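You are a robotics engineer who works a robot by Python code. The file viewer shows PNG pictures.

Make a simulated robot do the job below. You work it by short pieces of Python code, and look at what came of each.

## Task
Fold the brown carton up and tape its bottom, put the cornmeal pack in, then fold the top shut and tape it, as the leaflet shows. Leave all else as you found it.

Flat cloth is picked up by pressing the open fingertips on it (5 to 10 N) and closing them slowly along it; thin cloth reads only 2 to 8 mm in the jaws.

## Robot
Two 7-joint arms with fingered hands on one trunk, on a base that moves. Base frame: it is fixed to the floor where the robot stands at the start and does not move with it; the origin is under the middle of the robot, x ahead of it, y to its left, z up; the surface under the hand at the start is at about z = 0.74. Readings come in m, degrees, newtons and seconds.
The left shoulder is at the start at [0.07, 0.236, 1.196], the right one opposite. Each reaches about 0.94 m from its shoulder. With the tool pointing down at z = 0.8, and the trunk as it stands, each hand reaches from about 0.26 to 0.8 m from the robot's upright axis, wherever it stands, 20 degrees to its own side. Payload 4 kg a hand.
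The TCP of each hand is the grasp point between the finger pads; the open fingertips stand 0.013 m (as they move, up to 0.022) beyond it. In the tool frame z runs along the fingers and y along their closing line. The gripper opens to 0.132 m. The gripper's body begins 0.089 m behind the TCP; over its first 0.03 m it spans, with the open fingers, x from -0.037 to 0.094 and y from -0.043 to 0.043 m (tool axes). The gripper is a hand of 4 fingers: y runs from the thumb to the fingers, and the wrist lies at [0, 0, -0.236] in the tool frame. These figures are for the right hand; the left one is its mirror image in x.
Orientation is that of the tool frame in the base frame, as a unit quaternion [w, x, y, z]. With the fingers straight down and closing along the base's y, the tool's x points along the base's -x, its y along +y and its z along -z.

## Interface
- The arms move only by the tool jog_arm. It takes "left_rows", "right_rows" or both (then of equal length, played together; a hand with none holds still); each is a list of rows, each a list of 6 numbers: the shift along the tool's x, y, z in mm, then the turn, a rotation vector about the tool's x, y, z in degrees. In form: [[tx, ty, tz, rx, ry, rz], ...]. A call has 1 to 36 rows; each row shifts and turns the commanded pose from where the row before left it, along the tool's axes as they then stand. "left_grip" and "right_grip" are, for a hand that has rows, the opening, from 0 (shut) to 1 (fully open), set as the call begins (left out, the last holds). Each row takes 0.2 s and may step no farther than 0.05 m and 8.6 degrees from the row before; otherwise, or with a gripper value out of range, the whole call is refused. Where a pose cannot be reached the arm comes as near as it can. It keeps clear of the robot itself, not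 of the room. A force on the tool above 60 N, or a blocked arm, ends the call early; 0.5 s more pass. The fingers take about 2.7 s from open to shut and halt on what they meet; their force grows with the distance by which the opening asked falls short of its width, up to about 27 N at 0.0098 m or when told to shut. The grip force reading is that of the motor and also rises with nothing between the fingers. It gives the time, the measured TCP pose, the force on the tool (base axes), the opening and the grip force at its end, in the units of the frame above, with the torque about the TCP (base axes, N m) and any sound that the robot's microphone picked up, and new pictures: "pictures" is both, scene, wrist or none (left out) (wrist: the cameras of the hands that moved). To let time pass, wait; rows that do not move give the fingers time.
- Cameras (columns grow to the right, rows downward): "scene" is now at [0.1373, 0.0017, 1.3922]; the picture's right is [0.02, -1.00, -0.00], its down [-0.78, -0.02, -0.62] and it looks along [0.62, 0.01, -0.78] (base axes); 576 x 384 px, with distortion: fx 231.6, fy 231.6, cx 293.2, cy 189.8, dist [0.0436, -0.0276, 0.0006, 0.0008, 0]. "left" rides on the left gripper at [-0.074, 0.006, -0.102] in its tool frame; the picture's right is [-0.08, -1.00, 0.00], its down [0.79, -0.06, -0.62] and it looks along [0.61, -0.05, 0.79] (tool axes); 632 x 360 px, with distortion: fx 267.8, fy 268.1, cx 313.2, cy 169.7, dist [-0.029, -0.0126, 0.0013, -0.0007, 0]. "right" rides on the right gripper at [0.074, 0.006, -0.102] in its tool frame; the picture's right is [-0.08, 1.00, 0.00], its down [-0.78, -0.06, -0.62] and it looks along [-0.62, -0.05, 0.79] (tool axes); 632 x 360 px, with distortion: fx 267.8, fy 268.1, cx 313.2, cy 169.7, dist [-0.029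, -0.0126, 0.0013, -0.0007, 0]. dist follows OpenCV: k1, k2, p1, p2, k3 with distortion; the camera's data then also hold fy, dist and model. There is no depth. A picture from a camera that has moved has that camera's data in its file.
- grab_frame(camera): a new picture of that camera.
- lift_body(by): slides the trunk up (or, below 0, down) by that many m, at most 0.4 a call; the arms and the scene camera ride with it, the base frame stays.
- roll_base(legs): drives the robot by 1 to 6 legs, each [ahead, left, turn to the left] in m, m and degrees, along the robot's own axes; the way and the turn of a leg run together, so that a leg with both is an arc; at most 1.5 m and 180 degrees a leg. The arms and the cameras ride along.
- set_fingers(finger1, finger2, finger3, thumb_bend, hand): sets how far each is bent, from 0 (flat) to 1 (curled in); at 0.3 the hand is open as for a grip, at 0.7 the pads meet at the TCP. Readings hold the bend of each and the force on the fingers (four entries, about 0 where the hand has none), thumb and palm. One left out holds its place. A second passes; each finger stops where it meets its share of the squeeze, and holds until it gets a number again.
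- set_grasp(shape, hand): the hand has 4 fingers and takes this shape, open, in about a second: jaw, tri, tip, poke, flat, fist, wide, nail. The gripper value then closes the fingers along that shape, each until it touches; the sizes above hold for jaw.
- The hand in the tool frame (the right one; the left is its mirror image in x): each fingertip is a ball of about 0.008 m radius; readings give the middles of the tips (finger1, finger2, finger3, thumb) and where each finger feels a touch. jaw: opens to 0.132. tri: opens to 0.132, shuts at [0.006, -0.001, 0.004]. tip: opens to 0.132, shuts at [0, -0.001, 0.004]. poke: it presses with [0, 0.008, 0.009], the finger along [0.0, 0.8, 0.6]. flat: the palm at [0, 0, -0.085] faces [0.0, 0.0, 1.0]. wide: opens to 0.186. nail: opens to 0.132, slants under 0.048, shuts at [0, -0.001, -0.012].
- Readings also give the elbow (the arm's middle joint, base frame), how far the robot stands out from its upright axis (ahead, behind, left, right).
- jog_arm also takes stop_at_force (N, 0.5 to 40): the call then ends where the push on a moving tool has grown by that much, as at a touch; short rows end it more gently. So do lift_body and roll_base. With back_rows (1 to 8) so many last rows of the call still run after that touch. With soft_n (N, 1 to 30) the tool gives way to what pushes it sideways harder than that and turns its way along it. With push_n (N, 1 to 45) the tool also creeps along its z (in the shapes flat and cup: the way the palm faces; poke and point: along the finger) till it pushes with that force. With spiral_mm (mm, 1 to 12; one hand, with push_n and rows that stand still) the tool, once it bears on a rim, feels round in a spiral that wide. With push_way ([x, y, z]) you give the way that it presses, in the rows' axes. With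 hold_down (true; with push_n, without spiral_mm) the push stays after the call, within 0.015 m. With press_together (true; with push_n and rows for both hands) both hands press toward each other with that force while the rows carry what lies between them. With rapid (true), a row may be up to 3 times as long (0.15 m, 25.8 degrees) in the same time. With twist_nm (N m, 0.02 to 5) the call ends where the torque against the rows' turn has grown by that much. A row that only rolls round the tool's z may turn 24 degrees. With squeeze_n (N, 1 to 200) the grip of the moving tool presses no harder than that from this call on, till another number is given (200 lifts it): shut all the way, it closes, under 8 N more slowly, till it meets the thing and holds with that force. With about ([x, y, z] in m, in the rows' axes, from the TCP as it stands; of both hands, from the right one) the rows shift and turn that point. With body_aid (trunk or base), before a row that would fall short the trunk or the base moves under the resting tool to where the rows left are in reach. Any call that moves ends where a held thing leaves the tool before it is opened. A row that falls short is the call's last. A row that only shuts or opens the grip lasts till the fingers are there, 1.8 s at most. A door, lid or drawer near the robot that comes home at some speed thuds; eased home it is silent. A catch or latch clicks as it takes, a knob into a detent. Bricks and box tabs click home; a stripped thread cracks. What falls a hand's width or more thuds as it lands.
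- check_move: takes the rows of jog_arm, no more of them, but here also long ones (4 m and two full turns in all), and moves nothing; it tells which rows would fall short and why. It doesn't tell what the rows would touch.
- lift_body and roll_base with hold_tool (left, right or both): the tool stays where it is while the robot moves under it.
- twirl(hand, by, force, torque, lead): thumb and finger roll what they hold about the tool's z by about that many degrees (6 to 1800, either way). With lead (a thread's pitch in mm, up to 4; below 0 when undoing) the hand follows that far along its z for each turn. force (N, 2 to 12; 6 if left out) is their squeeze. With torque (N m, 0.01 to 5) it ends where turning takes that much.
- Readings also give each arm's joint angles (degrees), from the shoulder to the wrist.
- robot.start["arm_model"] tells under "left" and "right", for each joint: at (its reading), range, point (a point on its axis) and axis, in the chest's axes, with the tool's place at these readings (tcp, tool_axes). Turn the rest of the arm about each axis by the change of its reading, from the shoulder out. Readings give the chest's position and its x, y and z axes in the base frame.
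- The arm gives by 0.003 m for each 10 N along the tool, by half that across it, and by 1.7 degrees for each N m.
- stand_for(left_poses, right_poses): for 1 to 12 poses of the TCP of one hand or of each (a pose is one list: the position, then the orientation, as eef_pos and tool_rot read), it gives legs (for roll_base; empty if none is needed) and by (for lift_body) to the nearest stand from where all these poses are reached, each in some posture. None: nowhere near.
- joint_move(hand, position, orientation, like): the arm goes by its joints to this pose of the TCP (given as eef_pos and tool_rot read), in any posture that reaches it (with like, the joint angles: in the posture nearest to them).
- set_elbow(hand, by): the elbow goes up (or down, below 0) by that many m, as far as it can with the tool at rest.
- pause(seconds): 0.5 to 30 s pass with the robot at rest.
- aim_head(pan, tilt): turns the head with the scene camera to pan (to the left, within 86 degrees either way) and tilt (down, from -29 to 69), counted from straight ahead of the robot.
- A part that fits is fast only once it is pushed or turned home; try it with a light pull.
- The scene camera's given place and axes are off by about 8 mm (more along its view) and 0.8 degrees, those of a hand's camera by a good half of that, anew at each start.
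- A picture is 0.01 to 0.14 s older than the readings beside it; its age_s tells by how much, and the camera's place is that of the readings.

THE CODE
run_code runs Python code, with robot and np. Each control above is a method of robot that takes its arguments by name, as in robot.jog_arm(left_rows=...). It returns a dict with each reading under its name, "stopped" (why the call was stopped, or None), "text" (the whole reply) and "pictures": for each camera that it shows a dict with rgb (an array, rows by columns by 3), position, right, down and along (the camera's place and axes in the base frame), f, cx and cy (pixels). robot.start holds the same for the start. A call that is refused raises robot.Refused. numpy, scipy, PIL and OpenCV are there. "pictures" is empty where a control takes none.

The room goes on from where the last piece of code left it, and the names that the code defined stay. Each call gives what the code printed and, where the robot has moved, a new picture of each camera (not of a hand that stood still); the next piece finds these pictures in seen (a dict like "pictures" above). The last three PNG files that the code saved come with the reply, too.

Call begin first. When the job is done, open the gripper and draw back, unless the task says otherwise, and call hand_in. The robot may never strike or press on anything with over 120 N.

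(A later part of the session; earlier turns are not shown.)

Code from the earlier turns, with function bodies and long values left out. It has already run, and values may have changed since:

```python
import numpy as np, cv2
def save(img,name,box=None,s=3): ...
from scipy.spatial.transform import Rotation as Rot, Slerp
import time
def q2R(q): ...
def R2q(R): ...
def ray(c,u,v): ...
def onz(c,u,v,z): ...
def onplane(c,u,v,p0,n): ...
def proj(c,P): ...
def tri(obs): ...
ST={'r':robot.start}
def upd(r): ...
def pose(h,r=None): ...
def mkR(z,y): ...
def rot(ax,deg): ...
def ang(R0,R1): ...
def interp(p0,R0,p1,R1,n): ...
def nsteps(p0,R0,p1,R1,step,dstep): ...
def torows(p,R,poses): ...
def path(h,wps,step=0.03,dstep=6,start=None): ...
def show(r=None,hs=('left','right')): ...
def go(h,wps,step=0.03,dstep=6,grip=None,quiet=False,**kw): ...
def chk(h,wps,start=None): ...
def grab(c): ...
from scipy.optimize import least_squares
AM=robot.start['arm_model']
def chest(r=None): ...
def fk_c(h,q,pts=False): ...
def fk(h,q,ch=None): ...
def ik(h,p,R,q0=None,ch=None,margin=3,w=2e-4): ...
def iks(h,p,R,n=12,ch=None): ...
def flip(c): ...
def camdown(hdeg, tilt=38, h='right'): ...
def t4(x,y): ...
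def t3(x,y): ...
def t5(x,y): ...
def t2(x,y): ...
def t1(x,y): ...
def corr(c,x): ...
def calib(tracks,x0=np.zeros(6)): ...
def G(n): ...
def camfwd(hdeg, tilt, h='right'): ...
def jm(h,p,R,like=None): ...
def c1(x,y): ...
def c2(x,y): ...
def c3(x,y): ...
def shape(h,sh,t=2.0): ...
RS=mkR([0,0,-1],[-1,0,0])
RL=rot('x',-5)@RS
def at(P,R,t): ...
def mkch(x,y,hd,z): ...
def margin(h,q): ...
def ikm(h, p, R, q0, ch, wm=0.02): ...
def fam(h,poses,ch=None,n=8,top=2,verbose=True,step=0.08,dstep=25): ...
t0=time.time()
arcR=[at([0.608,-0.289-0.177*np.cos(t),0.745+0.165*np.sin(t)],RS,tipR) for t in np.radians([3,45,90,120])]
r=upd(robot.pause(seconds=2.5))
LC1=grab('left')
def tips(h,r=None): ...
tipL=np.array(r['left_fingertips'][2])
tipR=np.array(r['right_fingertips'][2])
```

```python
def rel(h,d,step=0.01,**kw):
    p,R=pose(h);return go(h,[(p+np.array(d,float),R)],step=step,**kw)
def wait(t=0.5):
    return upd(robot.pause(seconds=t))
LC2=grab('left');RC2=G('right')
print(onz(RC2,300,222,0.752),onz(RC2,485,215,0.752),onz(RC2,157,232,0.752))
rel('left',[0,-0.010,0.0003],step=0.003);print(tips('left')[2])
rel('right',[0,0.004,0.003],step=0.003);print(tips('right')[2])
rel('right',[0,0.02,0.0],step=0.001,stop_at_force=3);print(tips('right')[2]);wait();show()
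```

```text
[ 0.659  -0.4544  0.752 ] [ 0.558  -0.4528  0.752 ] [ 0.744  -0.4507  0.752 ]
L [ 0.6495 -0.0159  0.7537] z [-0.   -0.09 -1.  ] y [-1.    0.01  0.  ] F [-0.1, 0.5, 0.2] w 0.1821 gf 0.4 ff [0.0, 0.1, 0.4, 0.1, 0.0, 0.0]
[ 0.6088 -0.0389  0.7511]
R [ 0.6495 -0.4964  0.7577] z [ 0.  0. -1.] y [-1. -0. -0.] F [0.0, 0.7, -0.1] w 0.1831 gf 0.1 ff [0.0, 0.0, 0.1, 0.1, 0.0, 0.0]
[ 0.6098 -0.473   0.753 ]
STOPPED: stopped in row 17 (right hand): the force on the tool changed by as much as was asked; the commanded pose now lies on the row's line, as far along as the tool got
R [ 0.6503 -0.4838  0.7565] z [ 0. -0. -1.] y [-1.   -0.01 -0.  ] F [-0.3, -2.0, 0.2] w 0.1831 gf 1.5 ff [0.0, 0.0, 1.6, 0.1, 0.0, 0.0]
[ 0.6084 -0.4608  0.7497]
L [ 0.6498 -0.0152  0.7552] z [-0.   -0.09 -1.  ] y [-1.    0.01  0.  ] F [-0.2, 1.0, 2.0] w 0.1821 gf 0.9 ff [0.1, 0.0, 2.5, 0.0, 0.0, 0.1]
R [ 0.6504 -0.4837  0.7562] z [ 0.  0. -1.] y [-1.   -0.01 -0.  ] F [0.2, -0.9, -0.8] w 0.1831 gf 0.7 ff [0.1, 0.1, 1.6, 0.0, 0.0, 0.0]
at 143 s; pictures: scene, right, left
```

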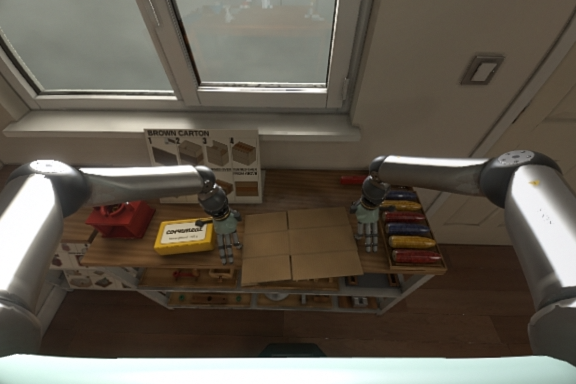

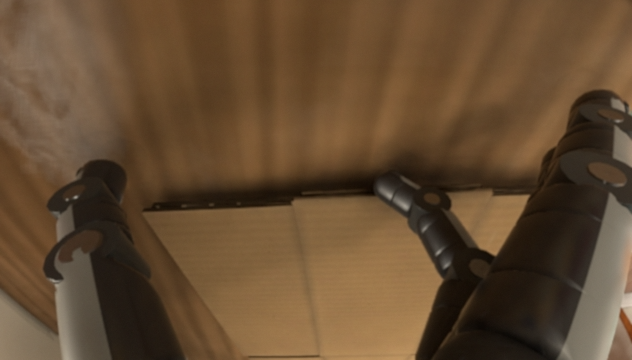

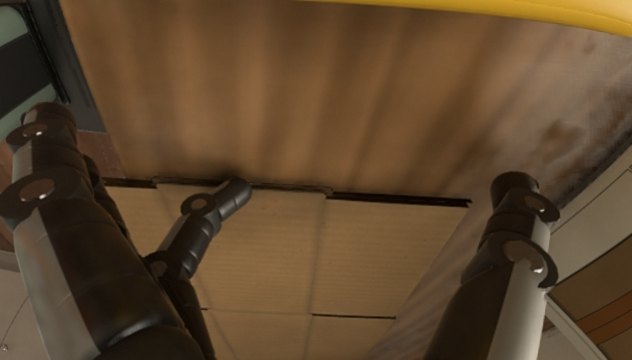

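```python
def mf(h): 
    r=ST['r'];return r.get(h+'_mean force',r[h+'_ft_force'])
def st():
    r=wait(0.5);print('L',tips('left')[2],mf('left'),'| R',tips('right')[2],mf('right'),r['stopped'] or '')
rel('left',[0,0,-0.0015],quiet=True);st()
rel('right',[0,0.002,0.002],quiet=True);st()
rel('right',[0,0.002,0.002],quiet=True);st()
rel('right',[0,0.0015,0.004],quiet=True);st()
```

```text
L [ 0.6072 -0.0377  0.7532] [-0.38, 1.38, 1.63] | R [ 0.6078 -0.4614  0.754 ] [-0.17, -1.12, -0.21] 
L [ 0.6107 -0.0381  0.7507] [-2.14, 3.81, 6.13] | R [ 0.6054 -0.4587  0.7488] [-0.14, -3.8, -0.73] 
L [ 0.6086 -0.0357  0.7517] [-1.26, 5.78, 6.97] | R [ 0.6081 -0.4571  0.7554] [-0.24, -4.47, -0.39] 
L [ 0.6063 -0.0364  0.7518] [-1.95, 6.27, 6.88] | R [ 0.6086 -0.4565  0.7597] [0.2, -4.74, -0.48]
at 148 s; pictures: scene, right
```

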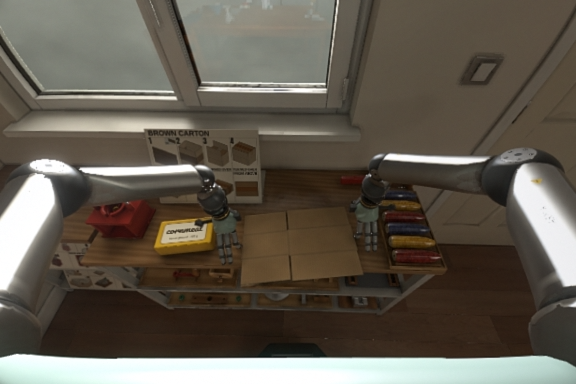

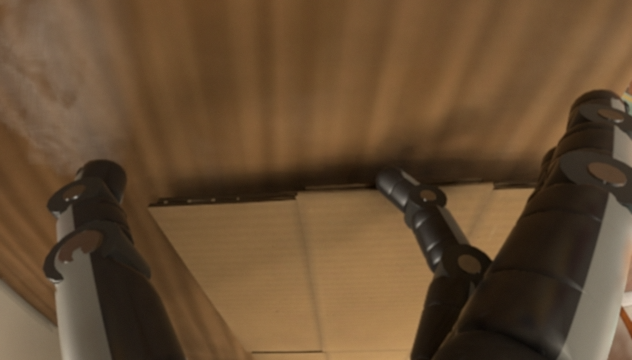

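```python
pR,RR=pose('right');th0=np.radians(5.5);W=0.167
def arcp(t,lag=0):
    t=np.radians(t);return pR+np.array([0,W*(np.cos(th0)-np.cos(t)),W*(np.sin(t)-np.sin(th0))-lag])
go('right',[(arcp(t),RR) for t in np.arange(7,19,1.5)],stop_at_force=15);st()
go('right',[(arcp(t,0.002),RR) for t in np.arange(20,31,2)],stop_at_force=15);st()
save(grab('scene')['rgb'],'a.png',(180,130,440,320),4);save(grab('left')['rgb'],'b.png',None,1.5)
```

```text
R [ 0.6498 -0.4736  0.7998] z [ 0. -0. -1.] y [-1. -0. -0.] F [1.2, -6.7, 0.4] w 0.1831 gf 3.2 ff [0.0, 0.1, 7.6, 0.0, 0.1, 0.1]
L [ 0.6074 -0.036   0.7508] [-2.21, 7.9, 4.92] | R [ 0.6082 -0.4493  0.7926] [0.56, -7.25, 0.31] 
R [ 0.6495 -0.4584  0.8342] z [-0. -0. -1.] y [-1.   -0.01  0.  ] F [1.0, -8.7, 1.3] w 0.1831 gf 4.0 ff [0.0, 0.1, 8.4, 0.1, 0.0, 0.0]
L [ 0.6074 -0.0352  0.7512] [-1.88, 8.99, 4.58] | R [ 0.6099 -0.4355  0.8271] [0.61, -7.94, 2.21]
at 154 s; pictures: scene, right, a.png, b.png
```

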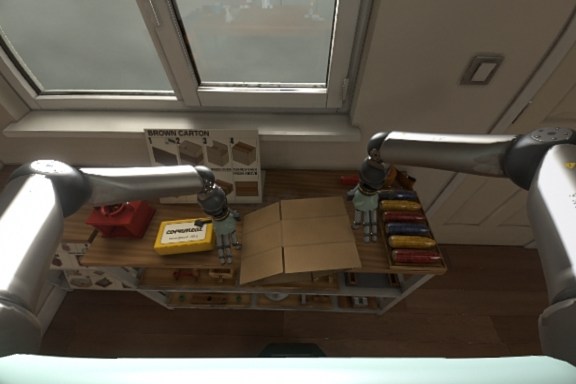

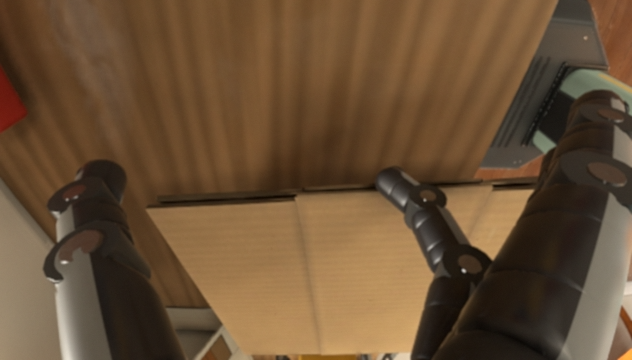

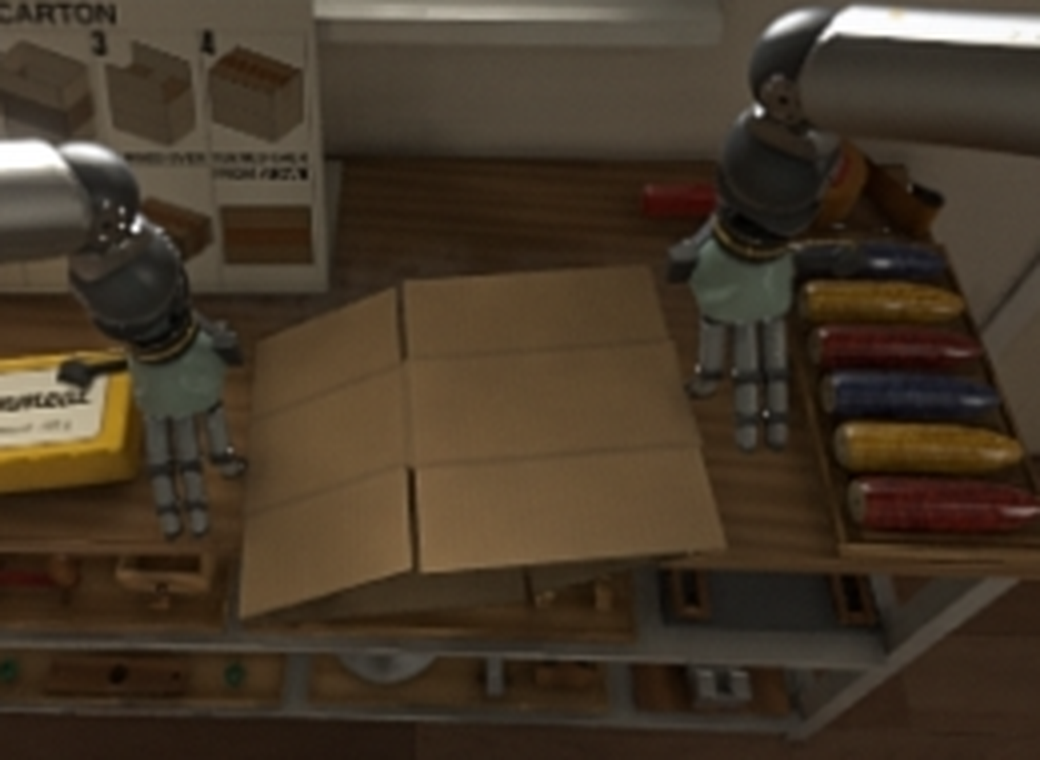

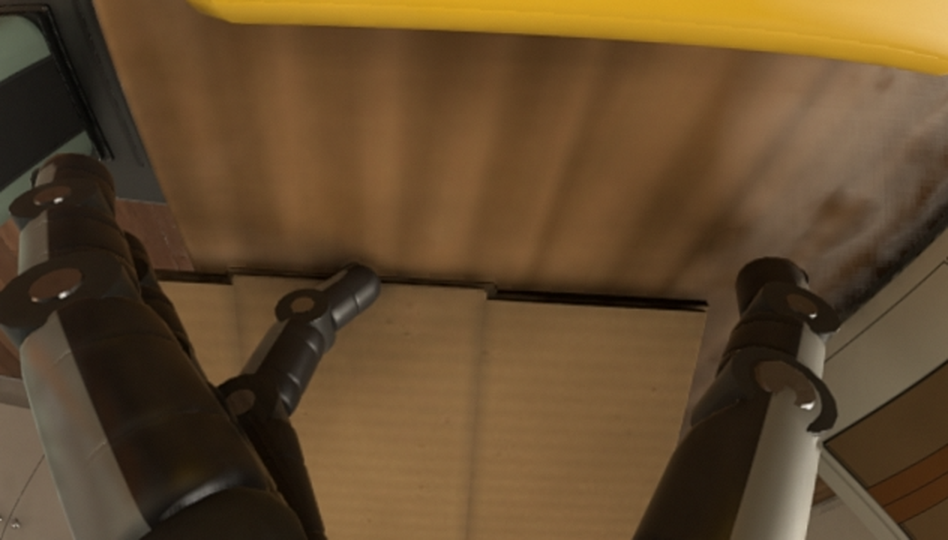

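```python
go('right',[(arcp(t,0.001),RR) for t in np.arange(33,58,3)],stop_at_force=12);st()
go('right',[(arcp(t,0.001+(t-57)*0.0004),RR) for t in np.arange(60,79,3)],stop_at_force=12);st()
save(grab('scene')['rgb'],'a.png',(180,130,440,320),4);save(grab('left')['rgb'],'b.png',None,1.5)
```

```text
R [ 0.6513 -0.4055  0.8912] z [-0.01  0.01 -1.  ] y [-1.   -0.01  0.01] F [-0.6, -10.2, 9.8] w 0.1831 gf 6.9 ff [0.1, 0.1, 13.7, 0.0, 0.0, 0.0]
L [ 0.6067 -0.0368  0.751 ] [-0.2, 6.12, 0.51] | R [ 0.6103 -0.3801  0.8804] [0.27, -5.26, 4.78] 
R [ 0.6497 -0.3473  0.9051] z [ 0.01 -0.   -1.  ] y [-1.    0.   -0.01] F [0.3, -2.4, 1.2] w 0.1831 gf 1.2 ff [0.0, 0.0, 1.9, 0.1, 0.0, 0.0]
L [ 0.6145 -0.0388  0.7503] [-0.94, 1.8, 0.94] | R [ 0.6136 -0.3246  0.8969] [-0.08, -1.61, 0.99]
at 161 s; pictures: scene, right, left, a.png, b.png
```

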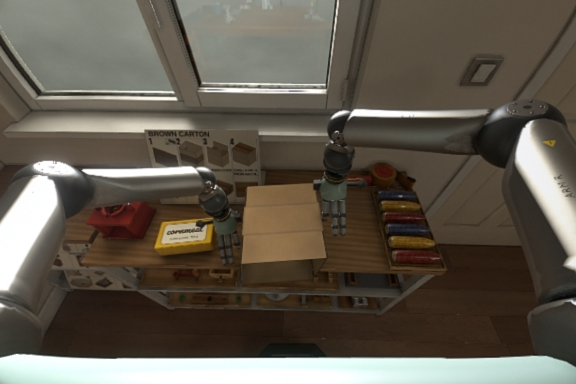

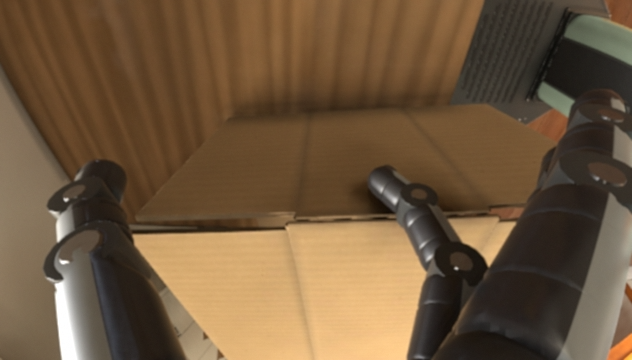

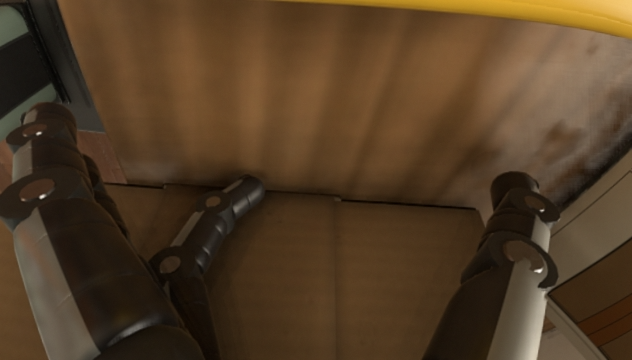

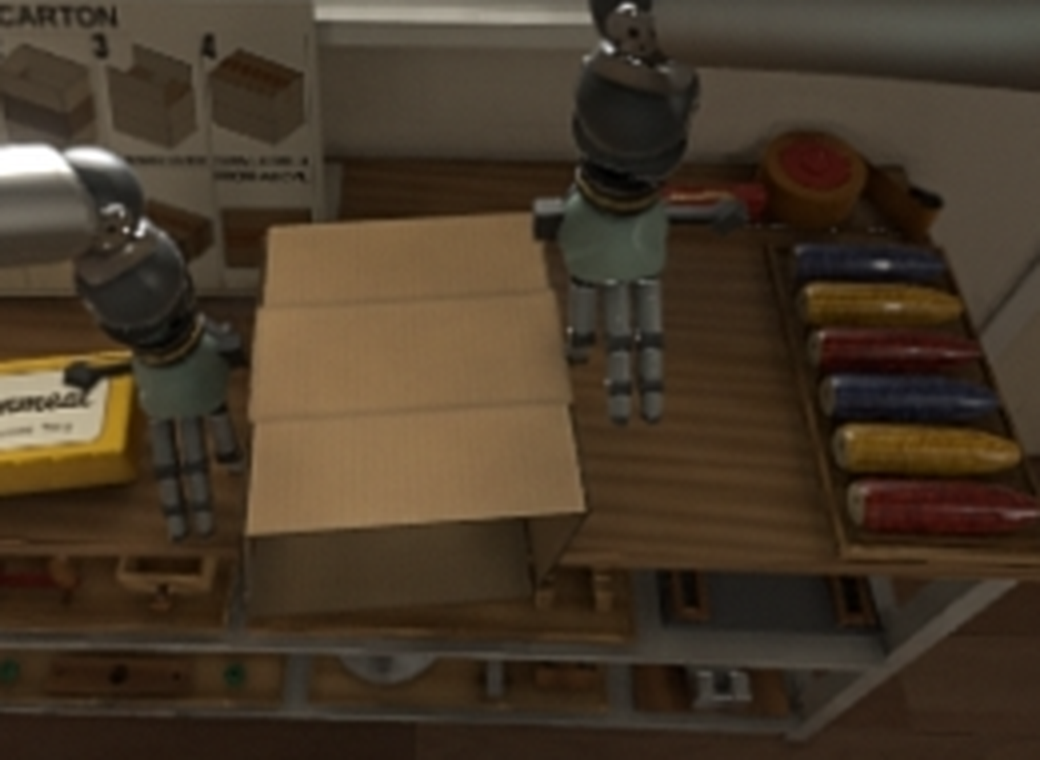

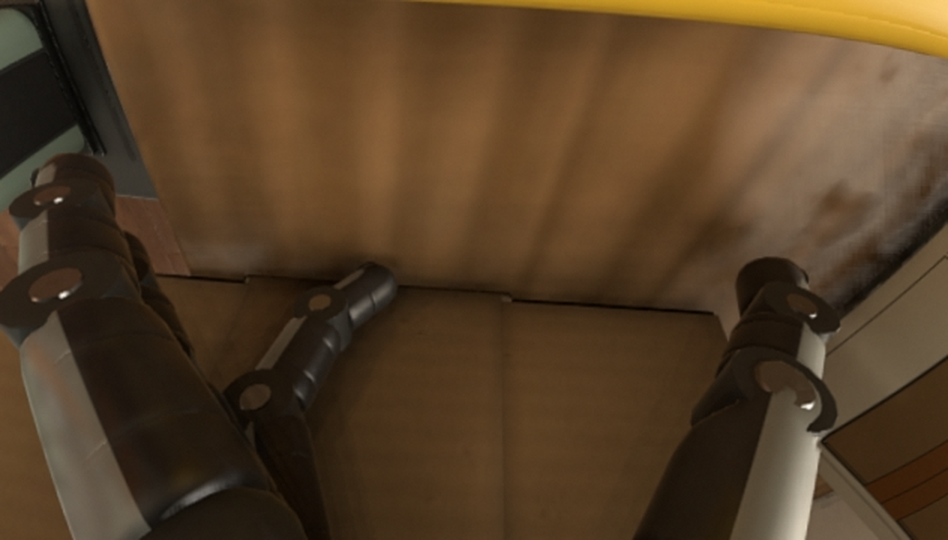

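```python
for k in range(4):
    rel('right',[0,-0.012,-0.003],quiet=True);st()
c=G('right');save(c['rgb'],'a.png',None,2)
```

```text
L [ 0.6037 -0.0388  0.7489] [-0.96, 0.84, 1.98] | R [ 0.6127 -0.3373  0.8947] [-0.22, -1.28, 0.12] 
L [ 0.604 -0.039  0.749] [-1.09, 1.12, 1.65] | R [ 0.6122 -0.3494  0.8899] [0.55, -0.76, 0.47] 
L [ 0.604  -0.0391  0.749 ] [-1.32, 1.19, 1.55] | R [ 0.6107 -0.3593  0.8881] [-0.04, -0.9, -0.38] 
L [ 0.6052 -0.0391  0.7493] [-0.94, 0.64, 1.97] | R [ 0.6128 -0.3707  0.884 ] [-0.42, -0.68, -0.02]
at 166 s; pictures: scene, right, a.png
```

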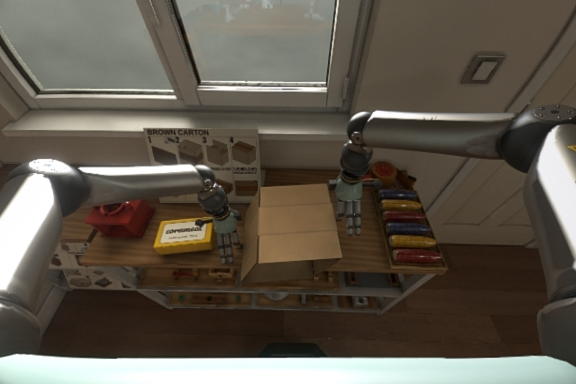

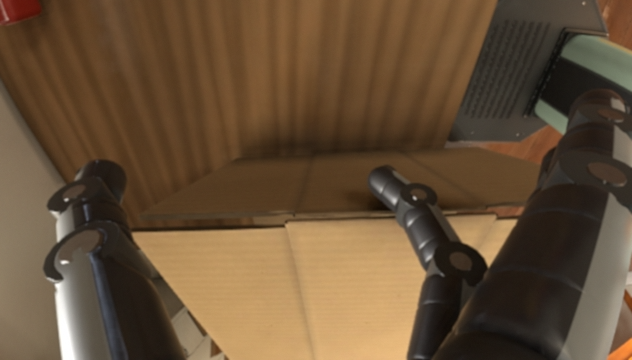

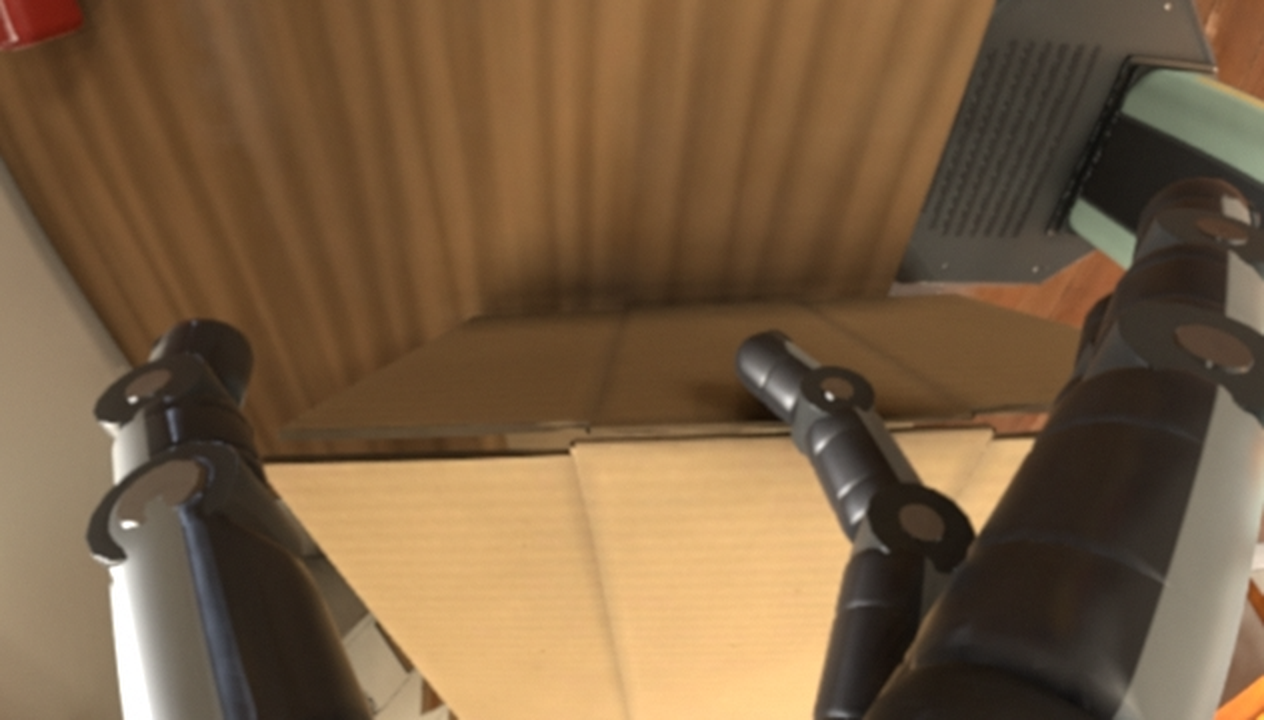

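```python
def go2(lw,rw,step=0.03,dstep=6,lg=None,rg=None,quiet=False,**kw):
    (pl,Rl),(pr,Rr_)=pose('left'),pose('right');L=[];Rr2=[]
    a,A,b,B=pl,Rl,pr,Rr_
    for (q,Q),(s,S_) in zip(lw,rw):
        q=a if q is None else np.array(q,float);Q=A if Q is None else Q;s=b if s is None else np.array(s,float);S_=B if S_ is None else S_
        n=max(nsteps(a,A,q,Q,step,dstep),nsteps(b,B,s,S_,step,dstep))
        L+=interp(a,A,q,Q,n);Rr2+=interp(b,B,s,S_,n);a,A,b,B=q,Q,s,S_
    rl=torows(pl,Rl,L);rr=torows(pr,Rr_,Rr2)
    for i in range(0,len(rl),36):
        k=dict(left_rows=rl[i:i+36],right_rows=rr[i:i+36])
        if lg is not None:k['left_grip']=lg
        if rg is not None:k['right_grip']=rg
        r=upd(robot.jog_arm(**k,**kw))
        if r['stopped']:break
    if not quiet: show(r)
    return r
def rel2(dl,dr,step=0.01,**kw):
    return go2([(pose('left')[0]+np.array(dl,float),None)],[(pose('right')[0]+np.array(dr,float),None)],step=step,**kw)
rel('left',[0.003,0,0.003],quiet=True)
rel2([0,-0.09,0],[0,-0.10,-0.008],step=0.006);st()
```

```text
L [ 0.6512 -0.1072  0.7559] z [-0.   -0.09 -1.  ] y [-1.    0.01 -0.  ] F [-0.4, 1.0, 0.5] w 0.1821 gf 0.2 ff [0.0, 0.0, 1.0, 0.0, 0.0, 0.1]
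R [ 0.6511 -0.4937  0.8848] z [ 0.01 -0.   -1.  ] y [-1.    0.   -0.01] F [0.8, -0.8, 1.9] w 0.1831 gf 0.4 ff [0.0, 0.1, 1.2, 0.0, 0.0, 0.0]
L [ 0.6117 -0.1303  0.7513] [-0.18, 1.2, 0.68] | R [ 0.6146 -0.4705  0.876 ] [-0.21, -1.08, 0.47]
at 172 s; pictures: scene, right, left
```

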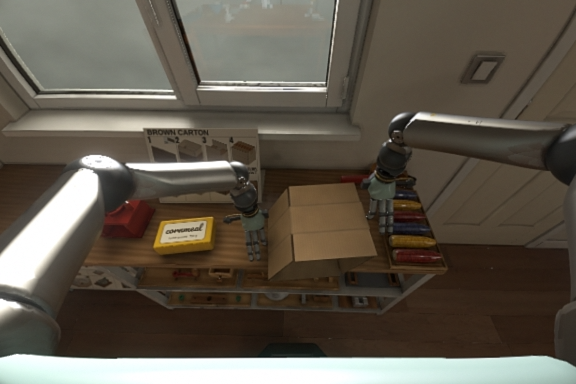

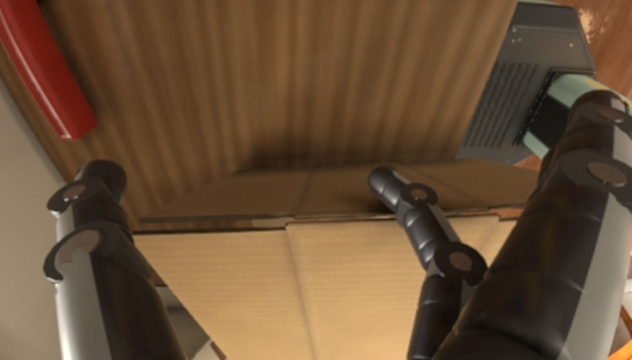

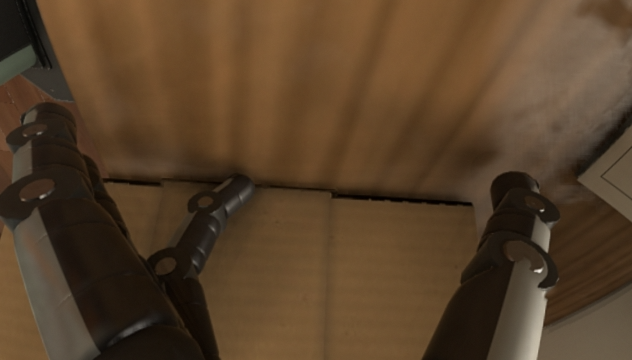

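```python
rel('right',[0,-0.02,-0.015],quiet=True);st()
rel('left',[0,0.03,0.005],quiet=True);rel('left',[0,0.02,0.12],step=0.03)
robot.set_fingers(finger1=0.2,finger2=0.2,finger3=0.2,thumb_bend=1.0,hand='left')
RL2=rot('x',-12)@mkR([0,0,-1],[0,-1,0])
go('left',[([0.608,0.0,0.90],RL2)])
r=wait(1);print(r['left_fingertips'],r['left_joint angles'])
tipL=np.mean(r['left_fingertips'][:3],0)
print(tips('left'))
```

```text
L [ 0.6117 -0.1304  0.7512] [0.32, -0.08, 0.78] | R [ 0.6122 -0.4924  0.8623] [0.51, -0.23, -0.3] 
L [ 0.6509 -0.0582  0.8802] z [-0.   -0.09 -1.  ] y [-1.    0.01  0.  ] F [-0.7, 0.2, -0.7] w 0.1821 gf 0.0 ff [0.0, 0.1, 0.0, 0.0, 0.0, 0.1]
L [0.6083 0.0007 0.9007] z [ 0.   -0.2  -0.98] y [-0.   -0.98  0.2 ] F [0.4, -0.7, -0.5] w 0.0628 gf 0.0 ff [0.0, 0.0, 0.1, 0.0, 0.1, 0.0]
[[-0.0227, 0.0853, -0.0001], [0.0004, 0.0846, 0.0001], [0.0233, 0.0839, 0.0006], [0.0004, 0.024, -0.0429]] [79.9, 52.1, -95.2, 104.5, -68.7, -3.0, 55.0]
[[ 0.5855 -0.0827  0.9184]
 [ 0.6086 -0.0821  0.9181]
 [ 0.6315 -0.0815  0.9175]
 [ 0.6087 -0.014   0.9479]]
at 182 s; pictures: scene, right, left
```

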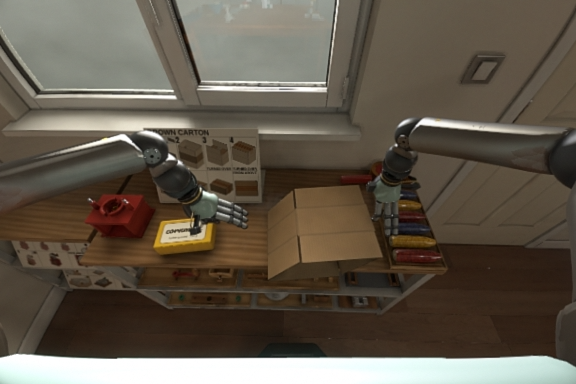

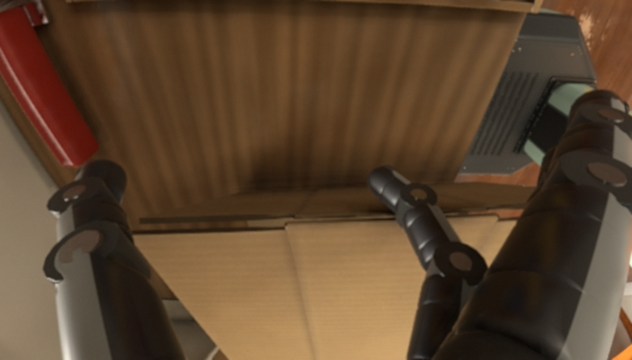

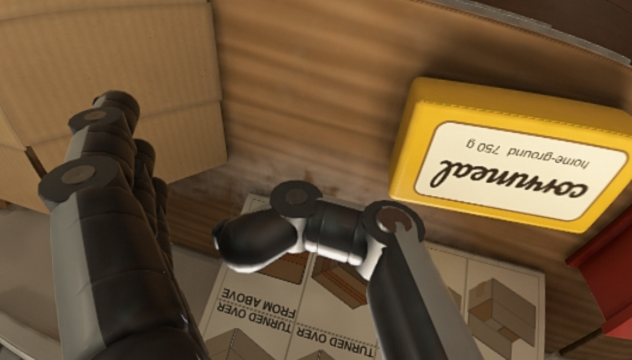

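```python
LC3=grab('left')
go('left',[at([0.608,-0.118,0.78],RL2,tipL)])
go('left',[at([0.608,-0.120,0.751],RL2,tipL)],step=0.004,stop_at_force=3);print(tips('left'))
go('left',[at([0.608,-0.130,0.7515],RL2,tipL)],step=0.004);st()
tipR=np.array([-0.023,0.038,0.006])
def arc2(t,rad=0.150,yh=-0.379):
    # ball on the outer face of the right short wall
    t=np.radians(t);return np.array([0.610,yh-rad*np.cos(t)-0.008*np.sin(t),0.7425+rad*np.sin(t)-0.008*np.cos(t)])
for t in (50,60,70,80,90): print(t,arc2(t))
go('right',[at([0.61,-0.466,0.875],RS,tipR),at([0.61,-0.435,0.889],RS,tipR),at([0.61,-0.40,0.894],RS,tipR),at(arc2(90),RS,tipR)],step=0.005,stop_at_force=8);st()
```

```text
L [ 0.6061 -0.0342  0.7618] z [-0.   -0.21 -0.98] y [ 0.   -0.98  0.21] F [0.3, 0.1, 0.1] w 0.0628 gf 0.1 ff [0.0, 0.1, 0.1, 0.0, 0.0, 0.0]
L [ 0.6099 -0.038   0.7344] z [ 0.   -0.21 -0.98] y [ 0.   -0.98  0.21] F [-0.5, 0.3, 0.5] w 0.0628 gf 0.0 ff [0.0, 0.0, 0.1, 0.0, 0.0, 0.1]
[[ 0.5872 -0.1214  0.7523]
 [ 0.6103 -0.1208  0.752 ]
 [ 0.6332 -0.1202  0.7513]
 [ 0.6103 -0.0525  0.7814]]
L [ 0.6071 -0.0453  0.7351] z [ 0.   -0.21 -0.98] y [ 0.   -0.98  0.21] F [0.8, 1.9, 1.7] w 0.0629 gf 1.7 ff [0.9, 1.4, 0.0, 0.0, 0.0, 0.0]
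L [ 0.6302 -0.1274  0.7524] [0.53, 2.39, 1.6] | R [ 0.6128 -0.4916  0.8635] [0.27, -1.14, 0.09] 
50 [ 0.61   -0.4815  0.8523]
60 [ 0.61   -0.4609  0.8684]
70 [ 0.61   -0.4378  0.8807]
80 [ 0.61   -0.4129  0.8888]
90 [ 0.61   -0.387   0.8925]
R [ 0.6491 -0.411   0.8977] z [ 0.01 -0.   -1.  ] y [-1.    0.   -0.01] F [0.1, -0.9, 1.3] w 0.1831 gf 0.8 ff [0.0, 0.1, 0.8, 0.1, 0.0, 0.0]
L [ 0.6301 -0.1292  0.753 ] [-0.04, 1.61, -0.2] | R [ 0.6121 -0.3884  0.8889] [0.37, -1.19, 0.17]
at 193 s; pictures: scene, right, left
```

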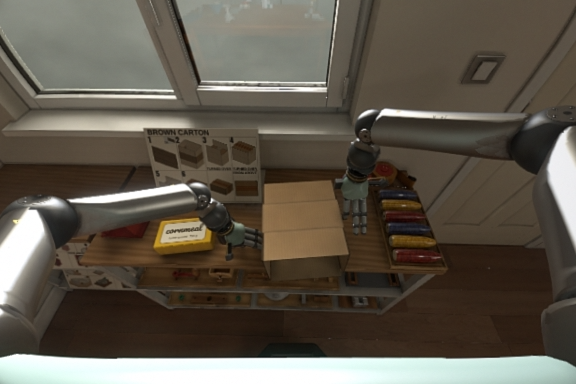

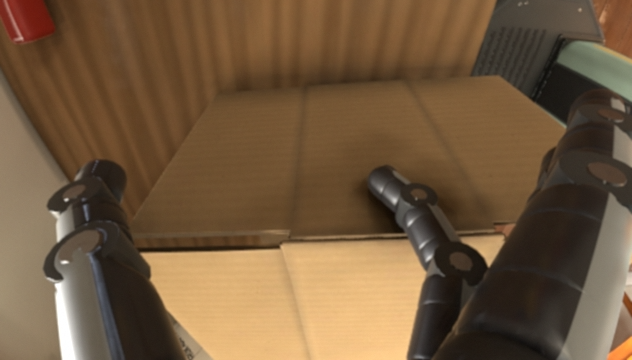

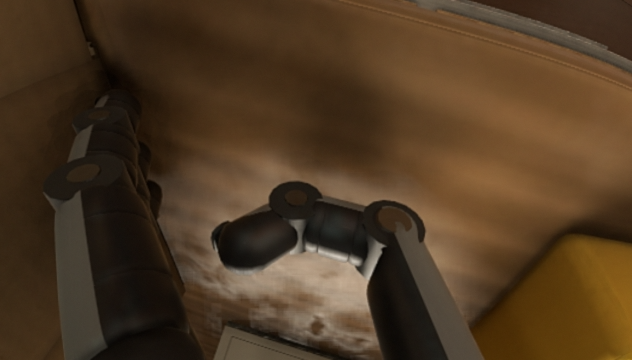

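```python
go('right',[at(arc2(t),RS,tipR) for t in (95,100,105,110,116)],step=0.005,stop_at_force=8);st()
save(grab('scene')['rgb'],'a.png',(180,130,440,320),4)
go('right',[at(arc2(t),RS,tipR) for t in (105,95,85)],step=0.008);st()
go('right',[at([0.61,-0.46,0.89],RS,tipR)],step=0.01);st()
c=G('right');save(c['rgb'],'b.png',None,2)
```

```text
R [ 0.6479 -0.3429  0.8858] z [ 0. -0. -1.] y [-1.  0.  0.] F [-0.3, -3.2, 0.6] w 0.1831 gf 0.9 ff [0.0, 0.0, 2.2, 0.0, 0.0, 0.0]
L [ 0.6296 -0.127   0.7498] [-0.18, 1.24, -0.19] | R [ 0.6118 -0.3201  0.878 ] [0.16, -1.49, 0.25] 
R [ 0.648  -0.4212  0.8975] z [-0. -0. -1.] y [-1.    0.01  0.  ] F [-0.4, 0.5, -0.3] w 0.1831 gf 0.1 ff [0.0, 0.0, 0.0, 0.1, 0.0, 0.1]
L [ 0.6291 -0.1278  0.7513] [-0.15, -0.06, 0.21] | R [ 0.6122 -0.3981  0.89  ] [0.04, 0.11, 0.13] 
R [ 0.648  -0.4848  0.8949] z [-0.    0.01 -1.  ] y [-1.   -0.01  0.  ] F [-0.1, -0.1, -0.5] w 0.1831 gf 0.0 ff [0.0, 0.1, 0.1, 0.1, 0.0, 0.0]
L [ 0.6291 -0.1279  0.7513] [0.21, -0.13, 0.0] | R [ 0.6119 -0.4623  0.8876] [0.07, 0.09, 0.05]
at 203 s; pictures: scene, right, a.png, b.png
```

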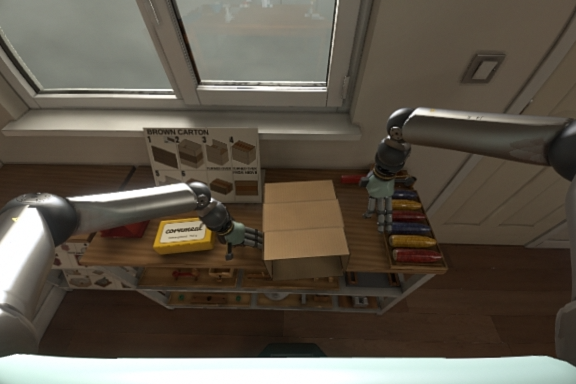

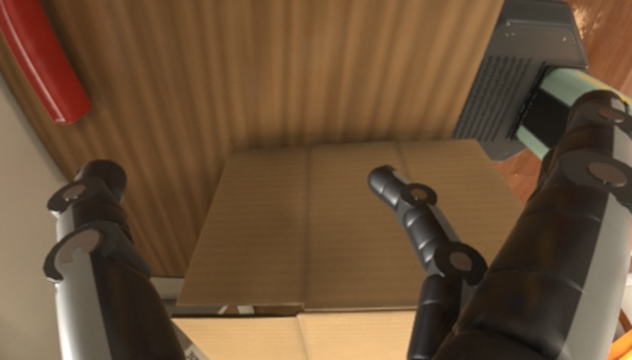

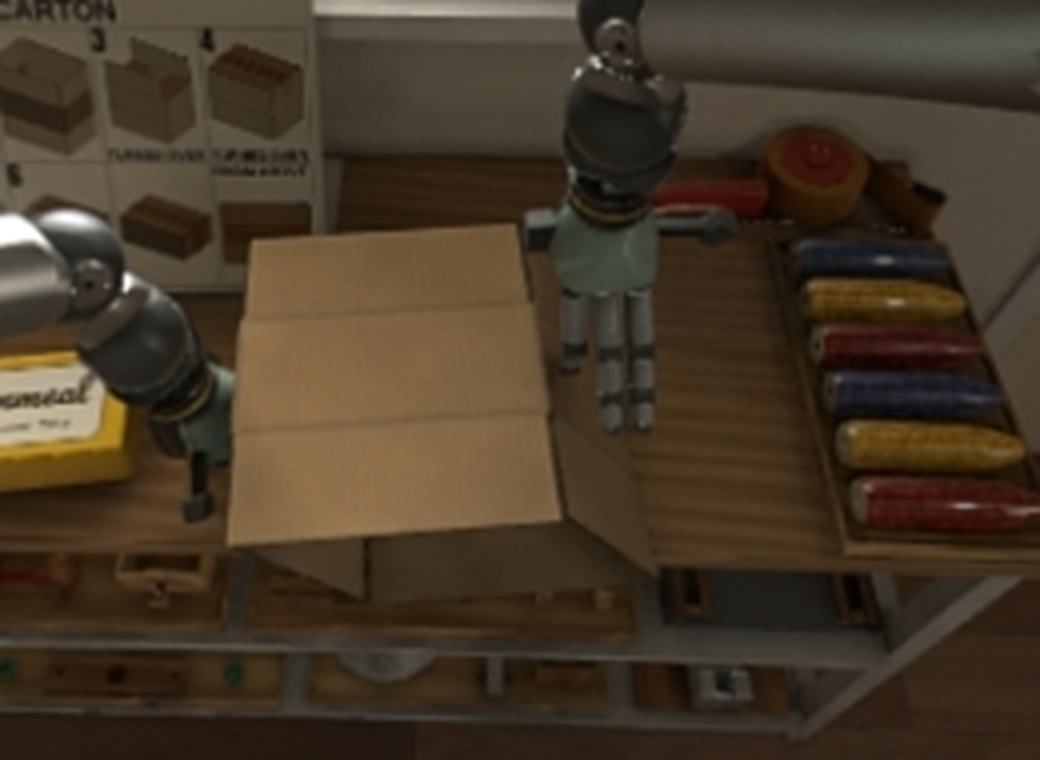

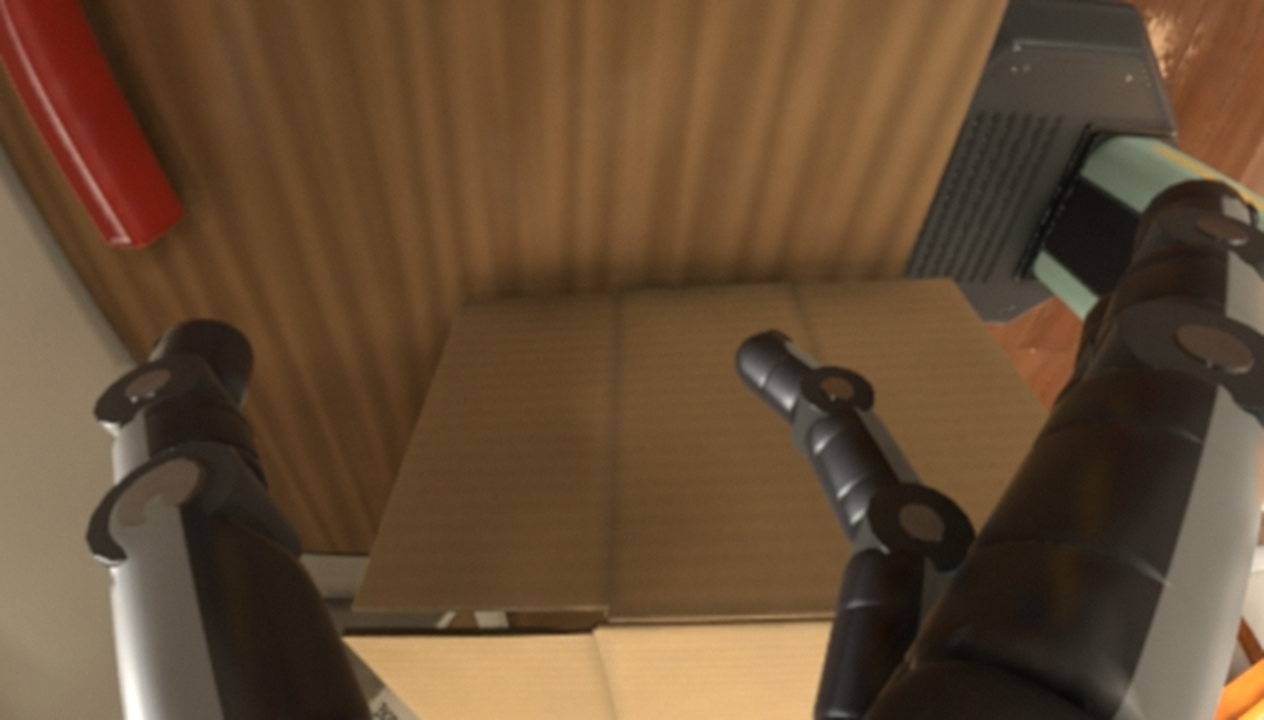

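```python
C4=c
print(onz(c,615/2,293/2,0.741),onz(c,790/2,283/2,0.741),onz(c,462/2,299/2,0.744),onz(c,951/2,279/2,0.744))
print(onz(c,607/2,621/2,0.908),onz(c,353/2,609/2,0.904))
rel('left',[0,0.03,0.01],quiet=True);rel('left',[0,0.03,0.2],step=0.03)
rel('right',[0,-0.04,0.06],step=0.03)
LC4=grab('left');C5=G('right');SC2=grab('scene')
save(LC4['rgb'],'a.png',None,2.5);save(C5['rgb'],'b.png',None,2.5);save(SC2['rgb'],'c.png',(140,110,460,320),5)
```

```text
[ 0.6613 -0.3862  0.741 ] [ 0.5645 -0.386   0.741 ] [ 0.7466 -0.3905  0.744 ] [ 0.4775 -0.3847  0.744 ]
[ 0.6623 -0.3631  0.908 ] [ 0.7535 -0.3671  0.904 ]
L [0.6082 0.0132 0.9467] z [ 0.   -0.21 -0.98] y [-0.   -0.98  0.21] F [0.3, 0.6, -0.1] w 0.0631 gf 0.1 ff [0.0, 0.0, 0.1, 0.0, 0.0, 0.0]
R [ 0.648  -0.5256  0.953 ] z [-0.    0.01 -1.  ] y [-1. -0.  0.] F [-0.1, -1.0, 0.4] w 0.1831 gf 0.1 ff [0.0, 0.0, 0.0, 0.0, 0.0, 0.0]
at 208 s; pictures: scene, right, left, a.png, b.png, c.png
```

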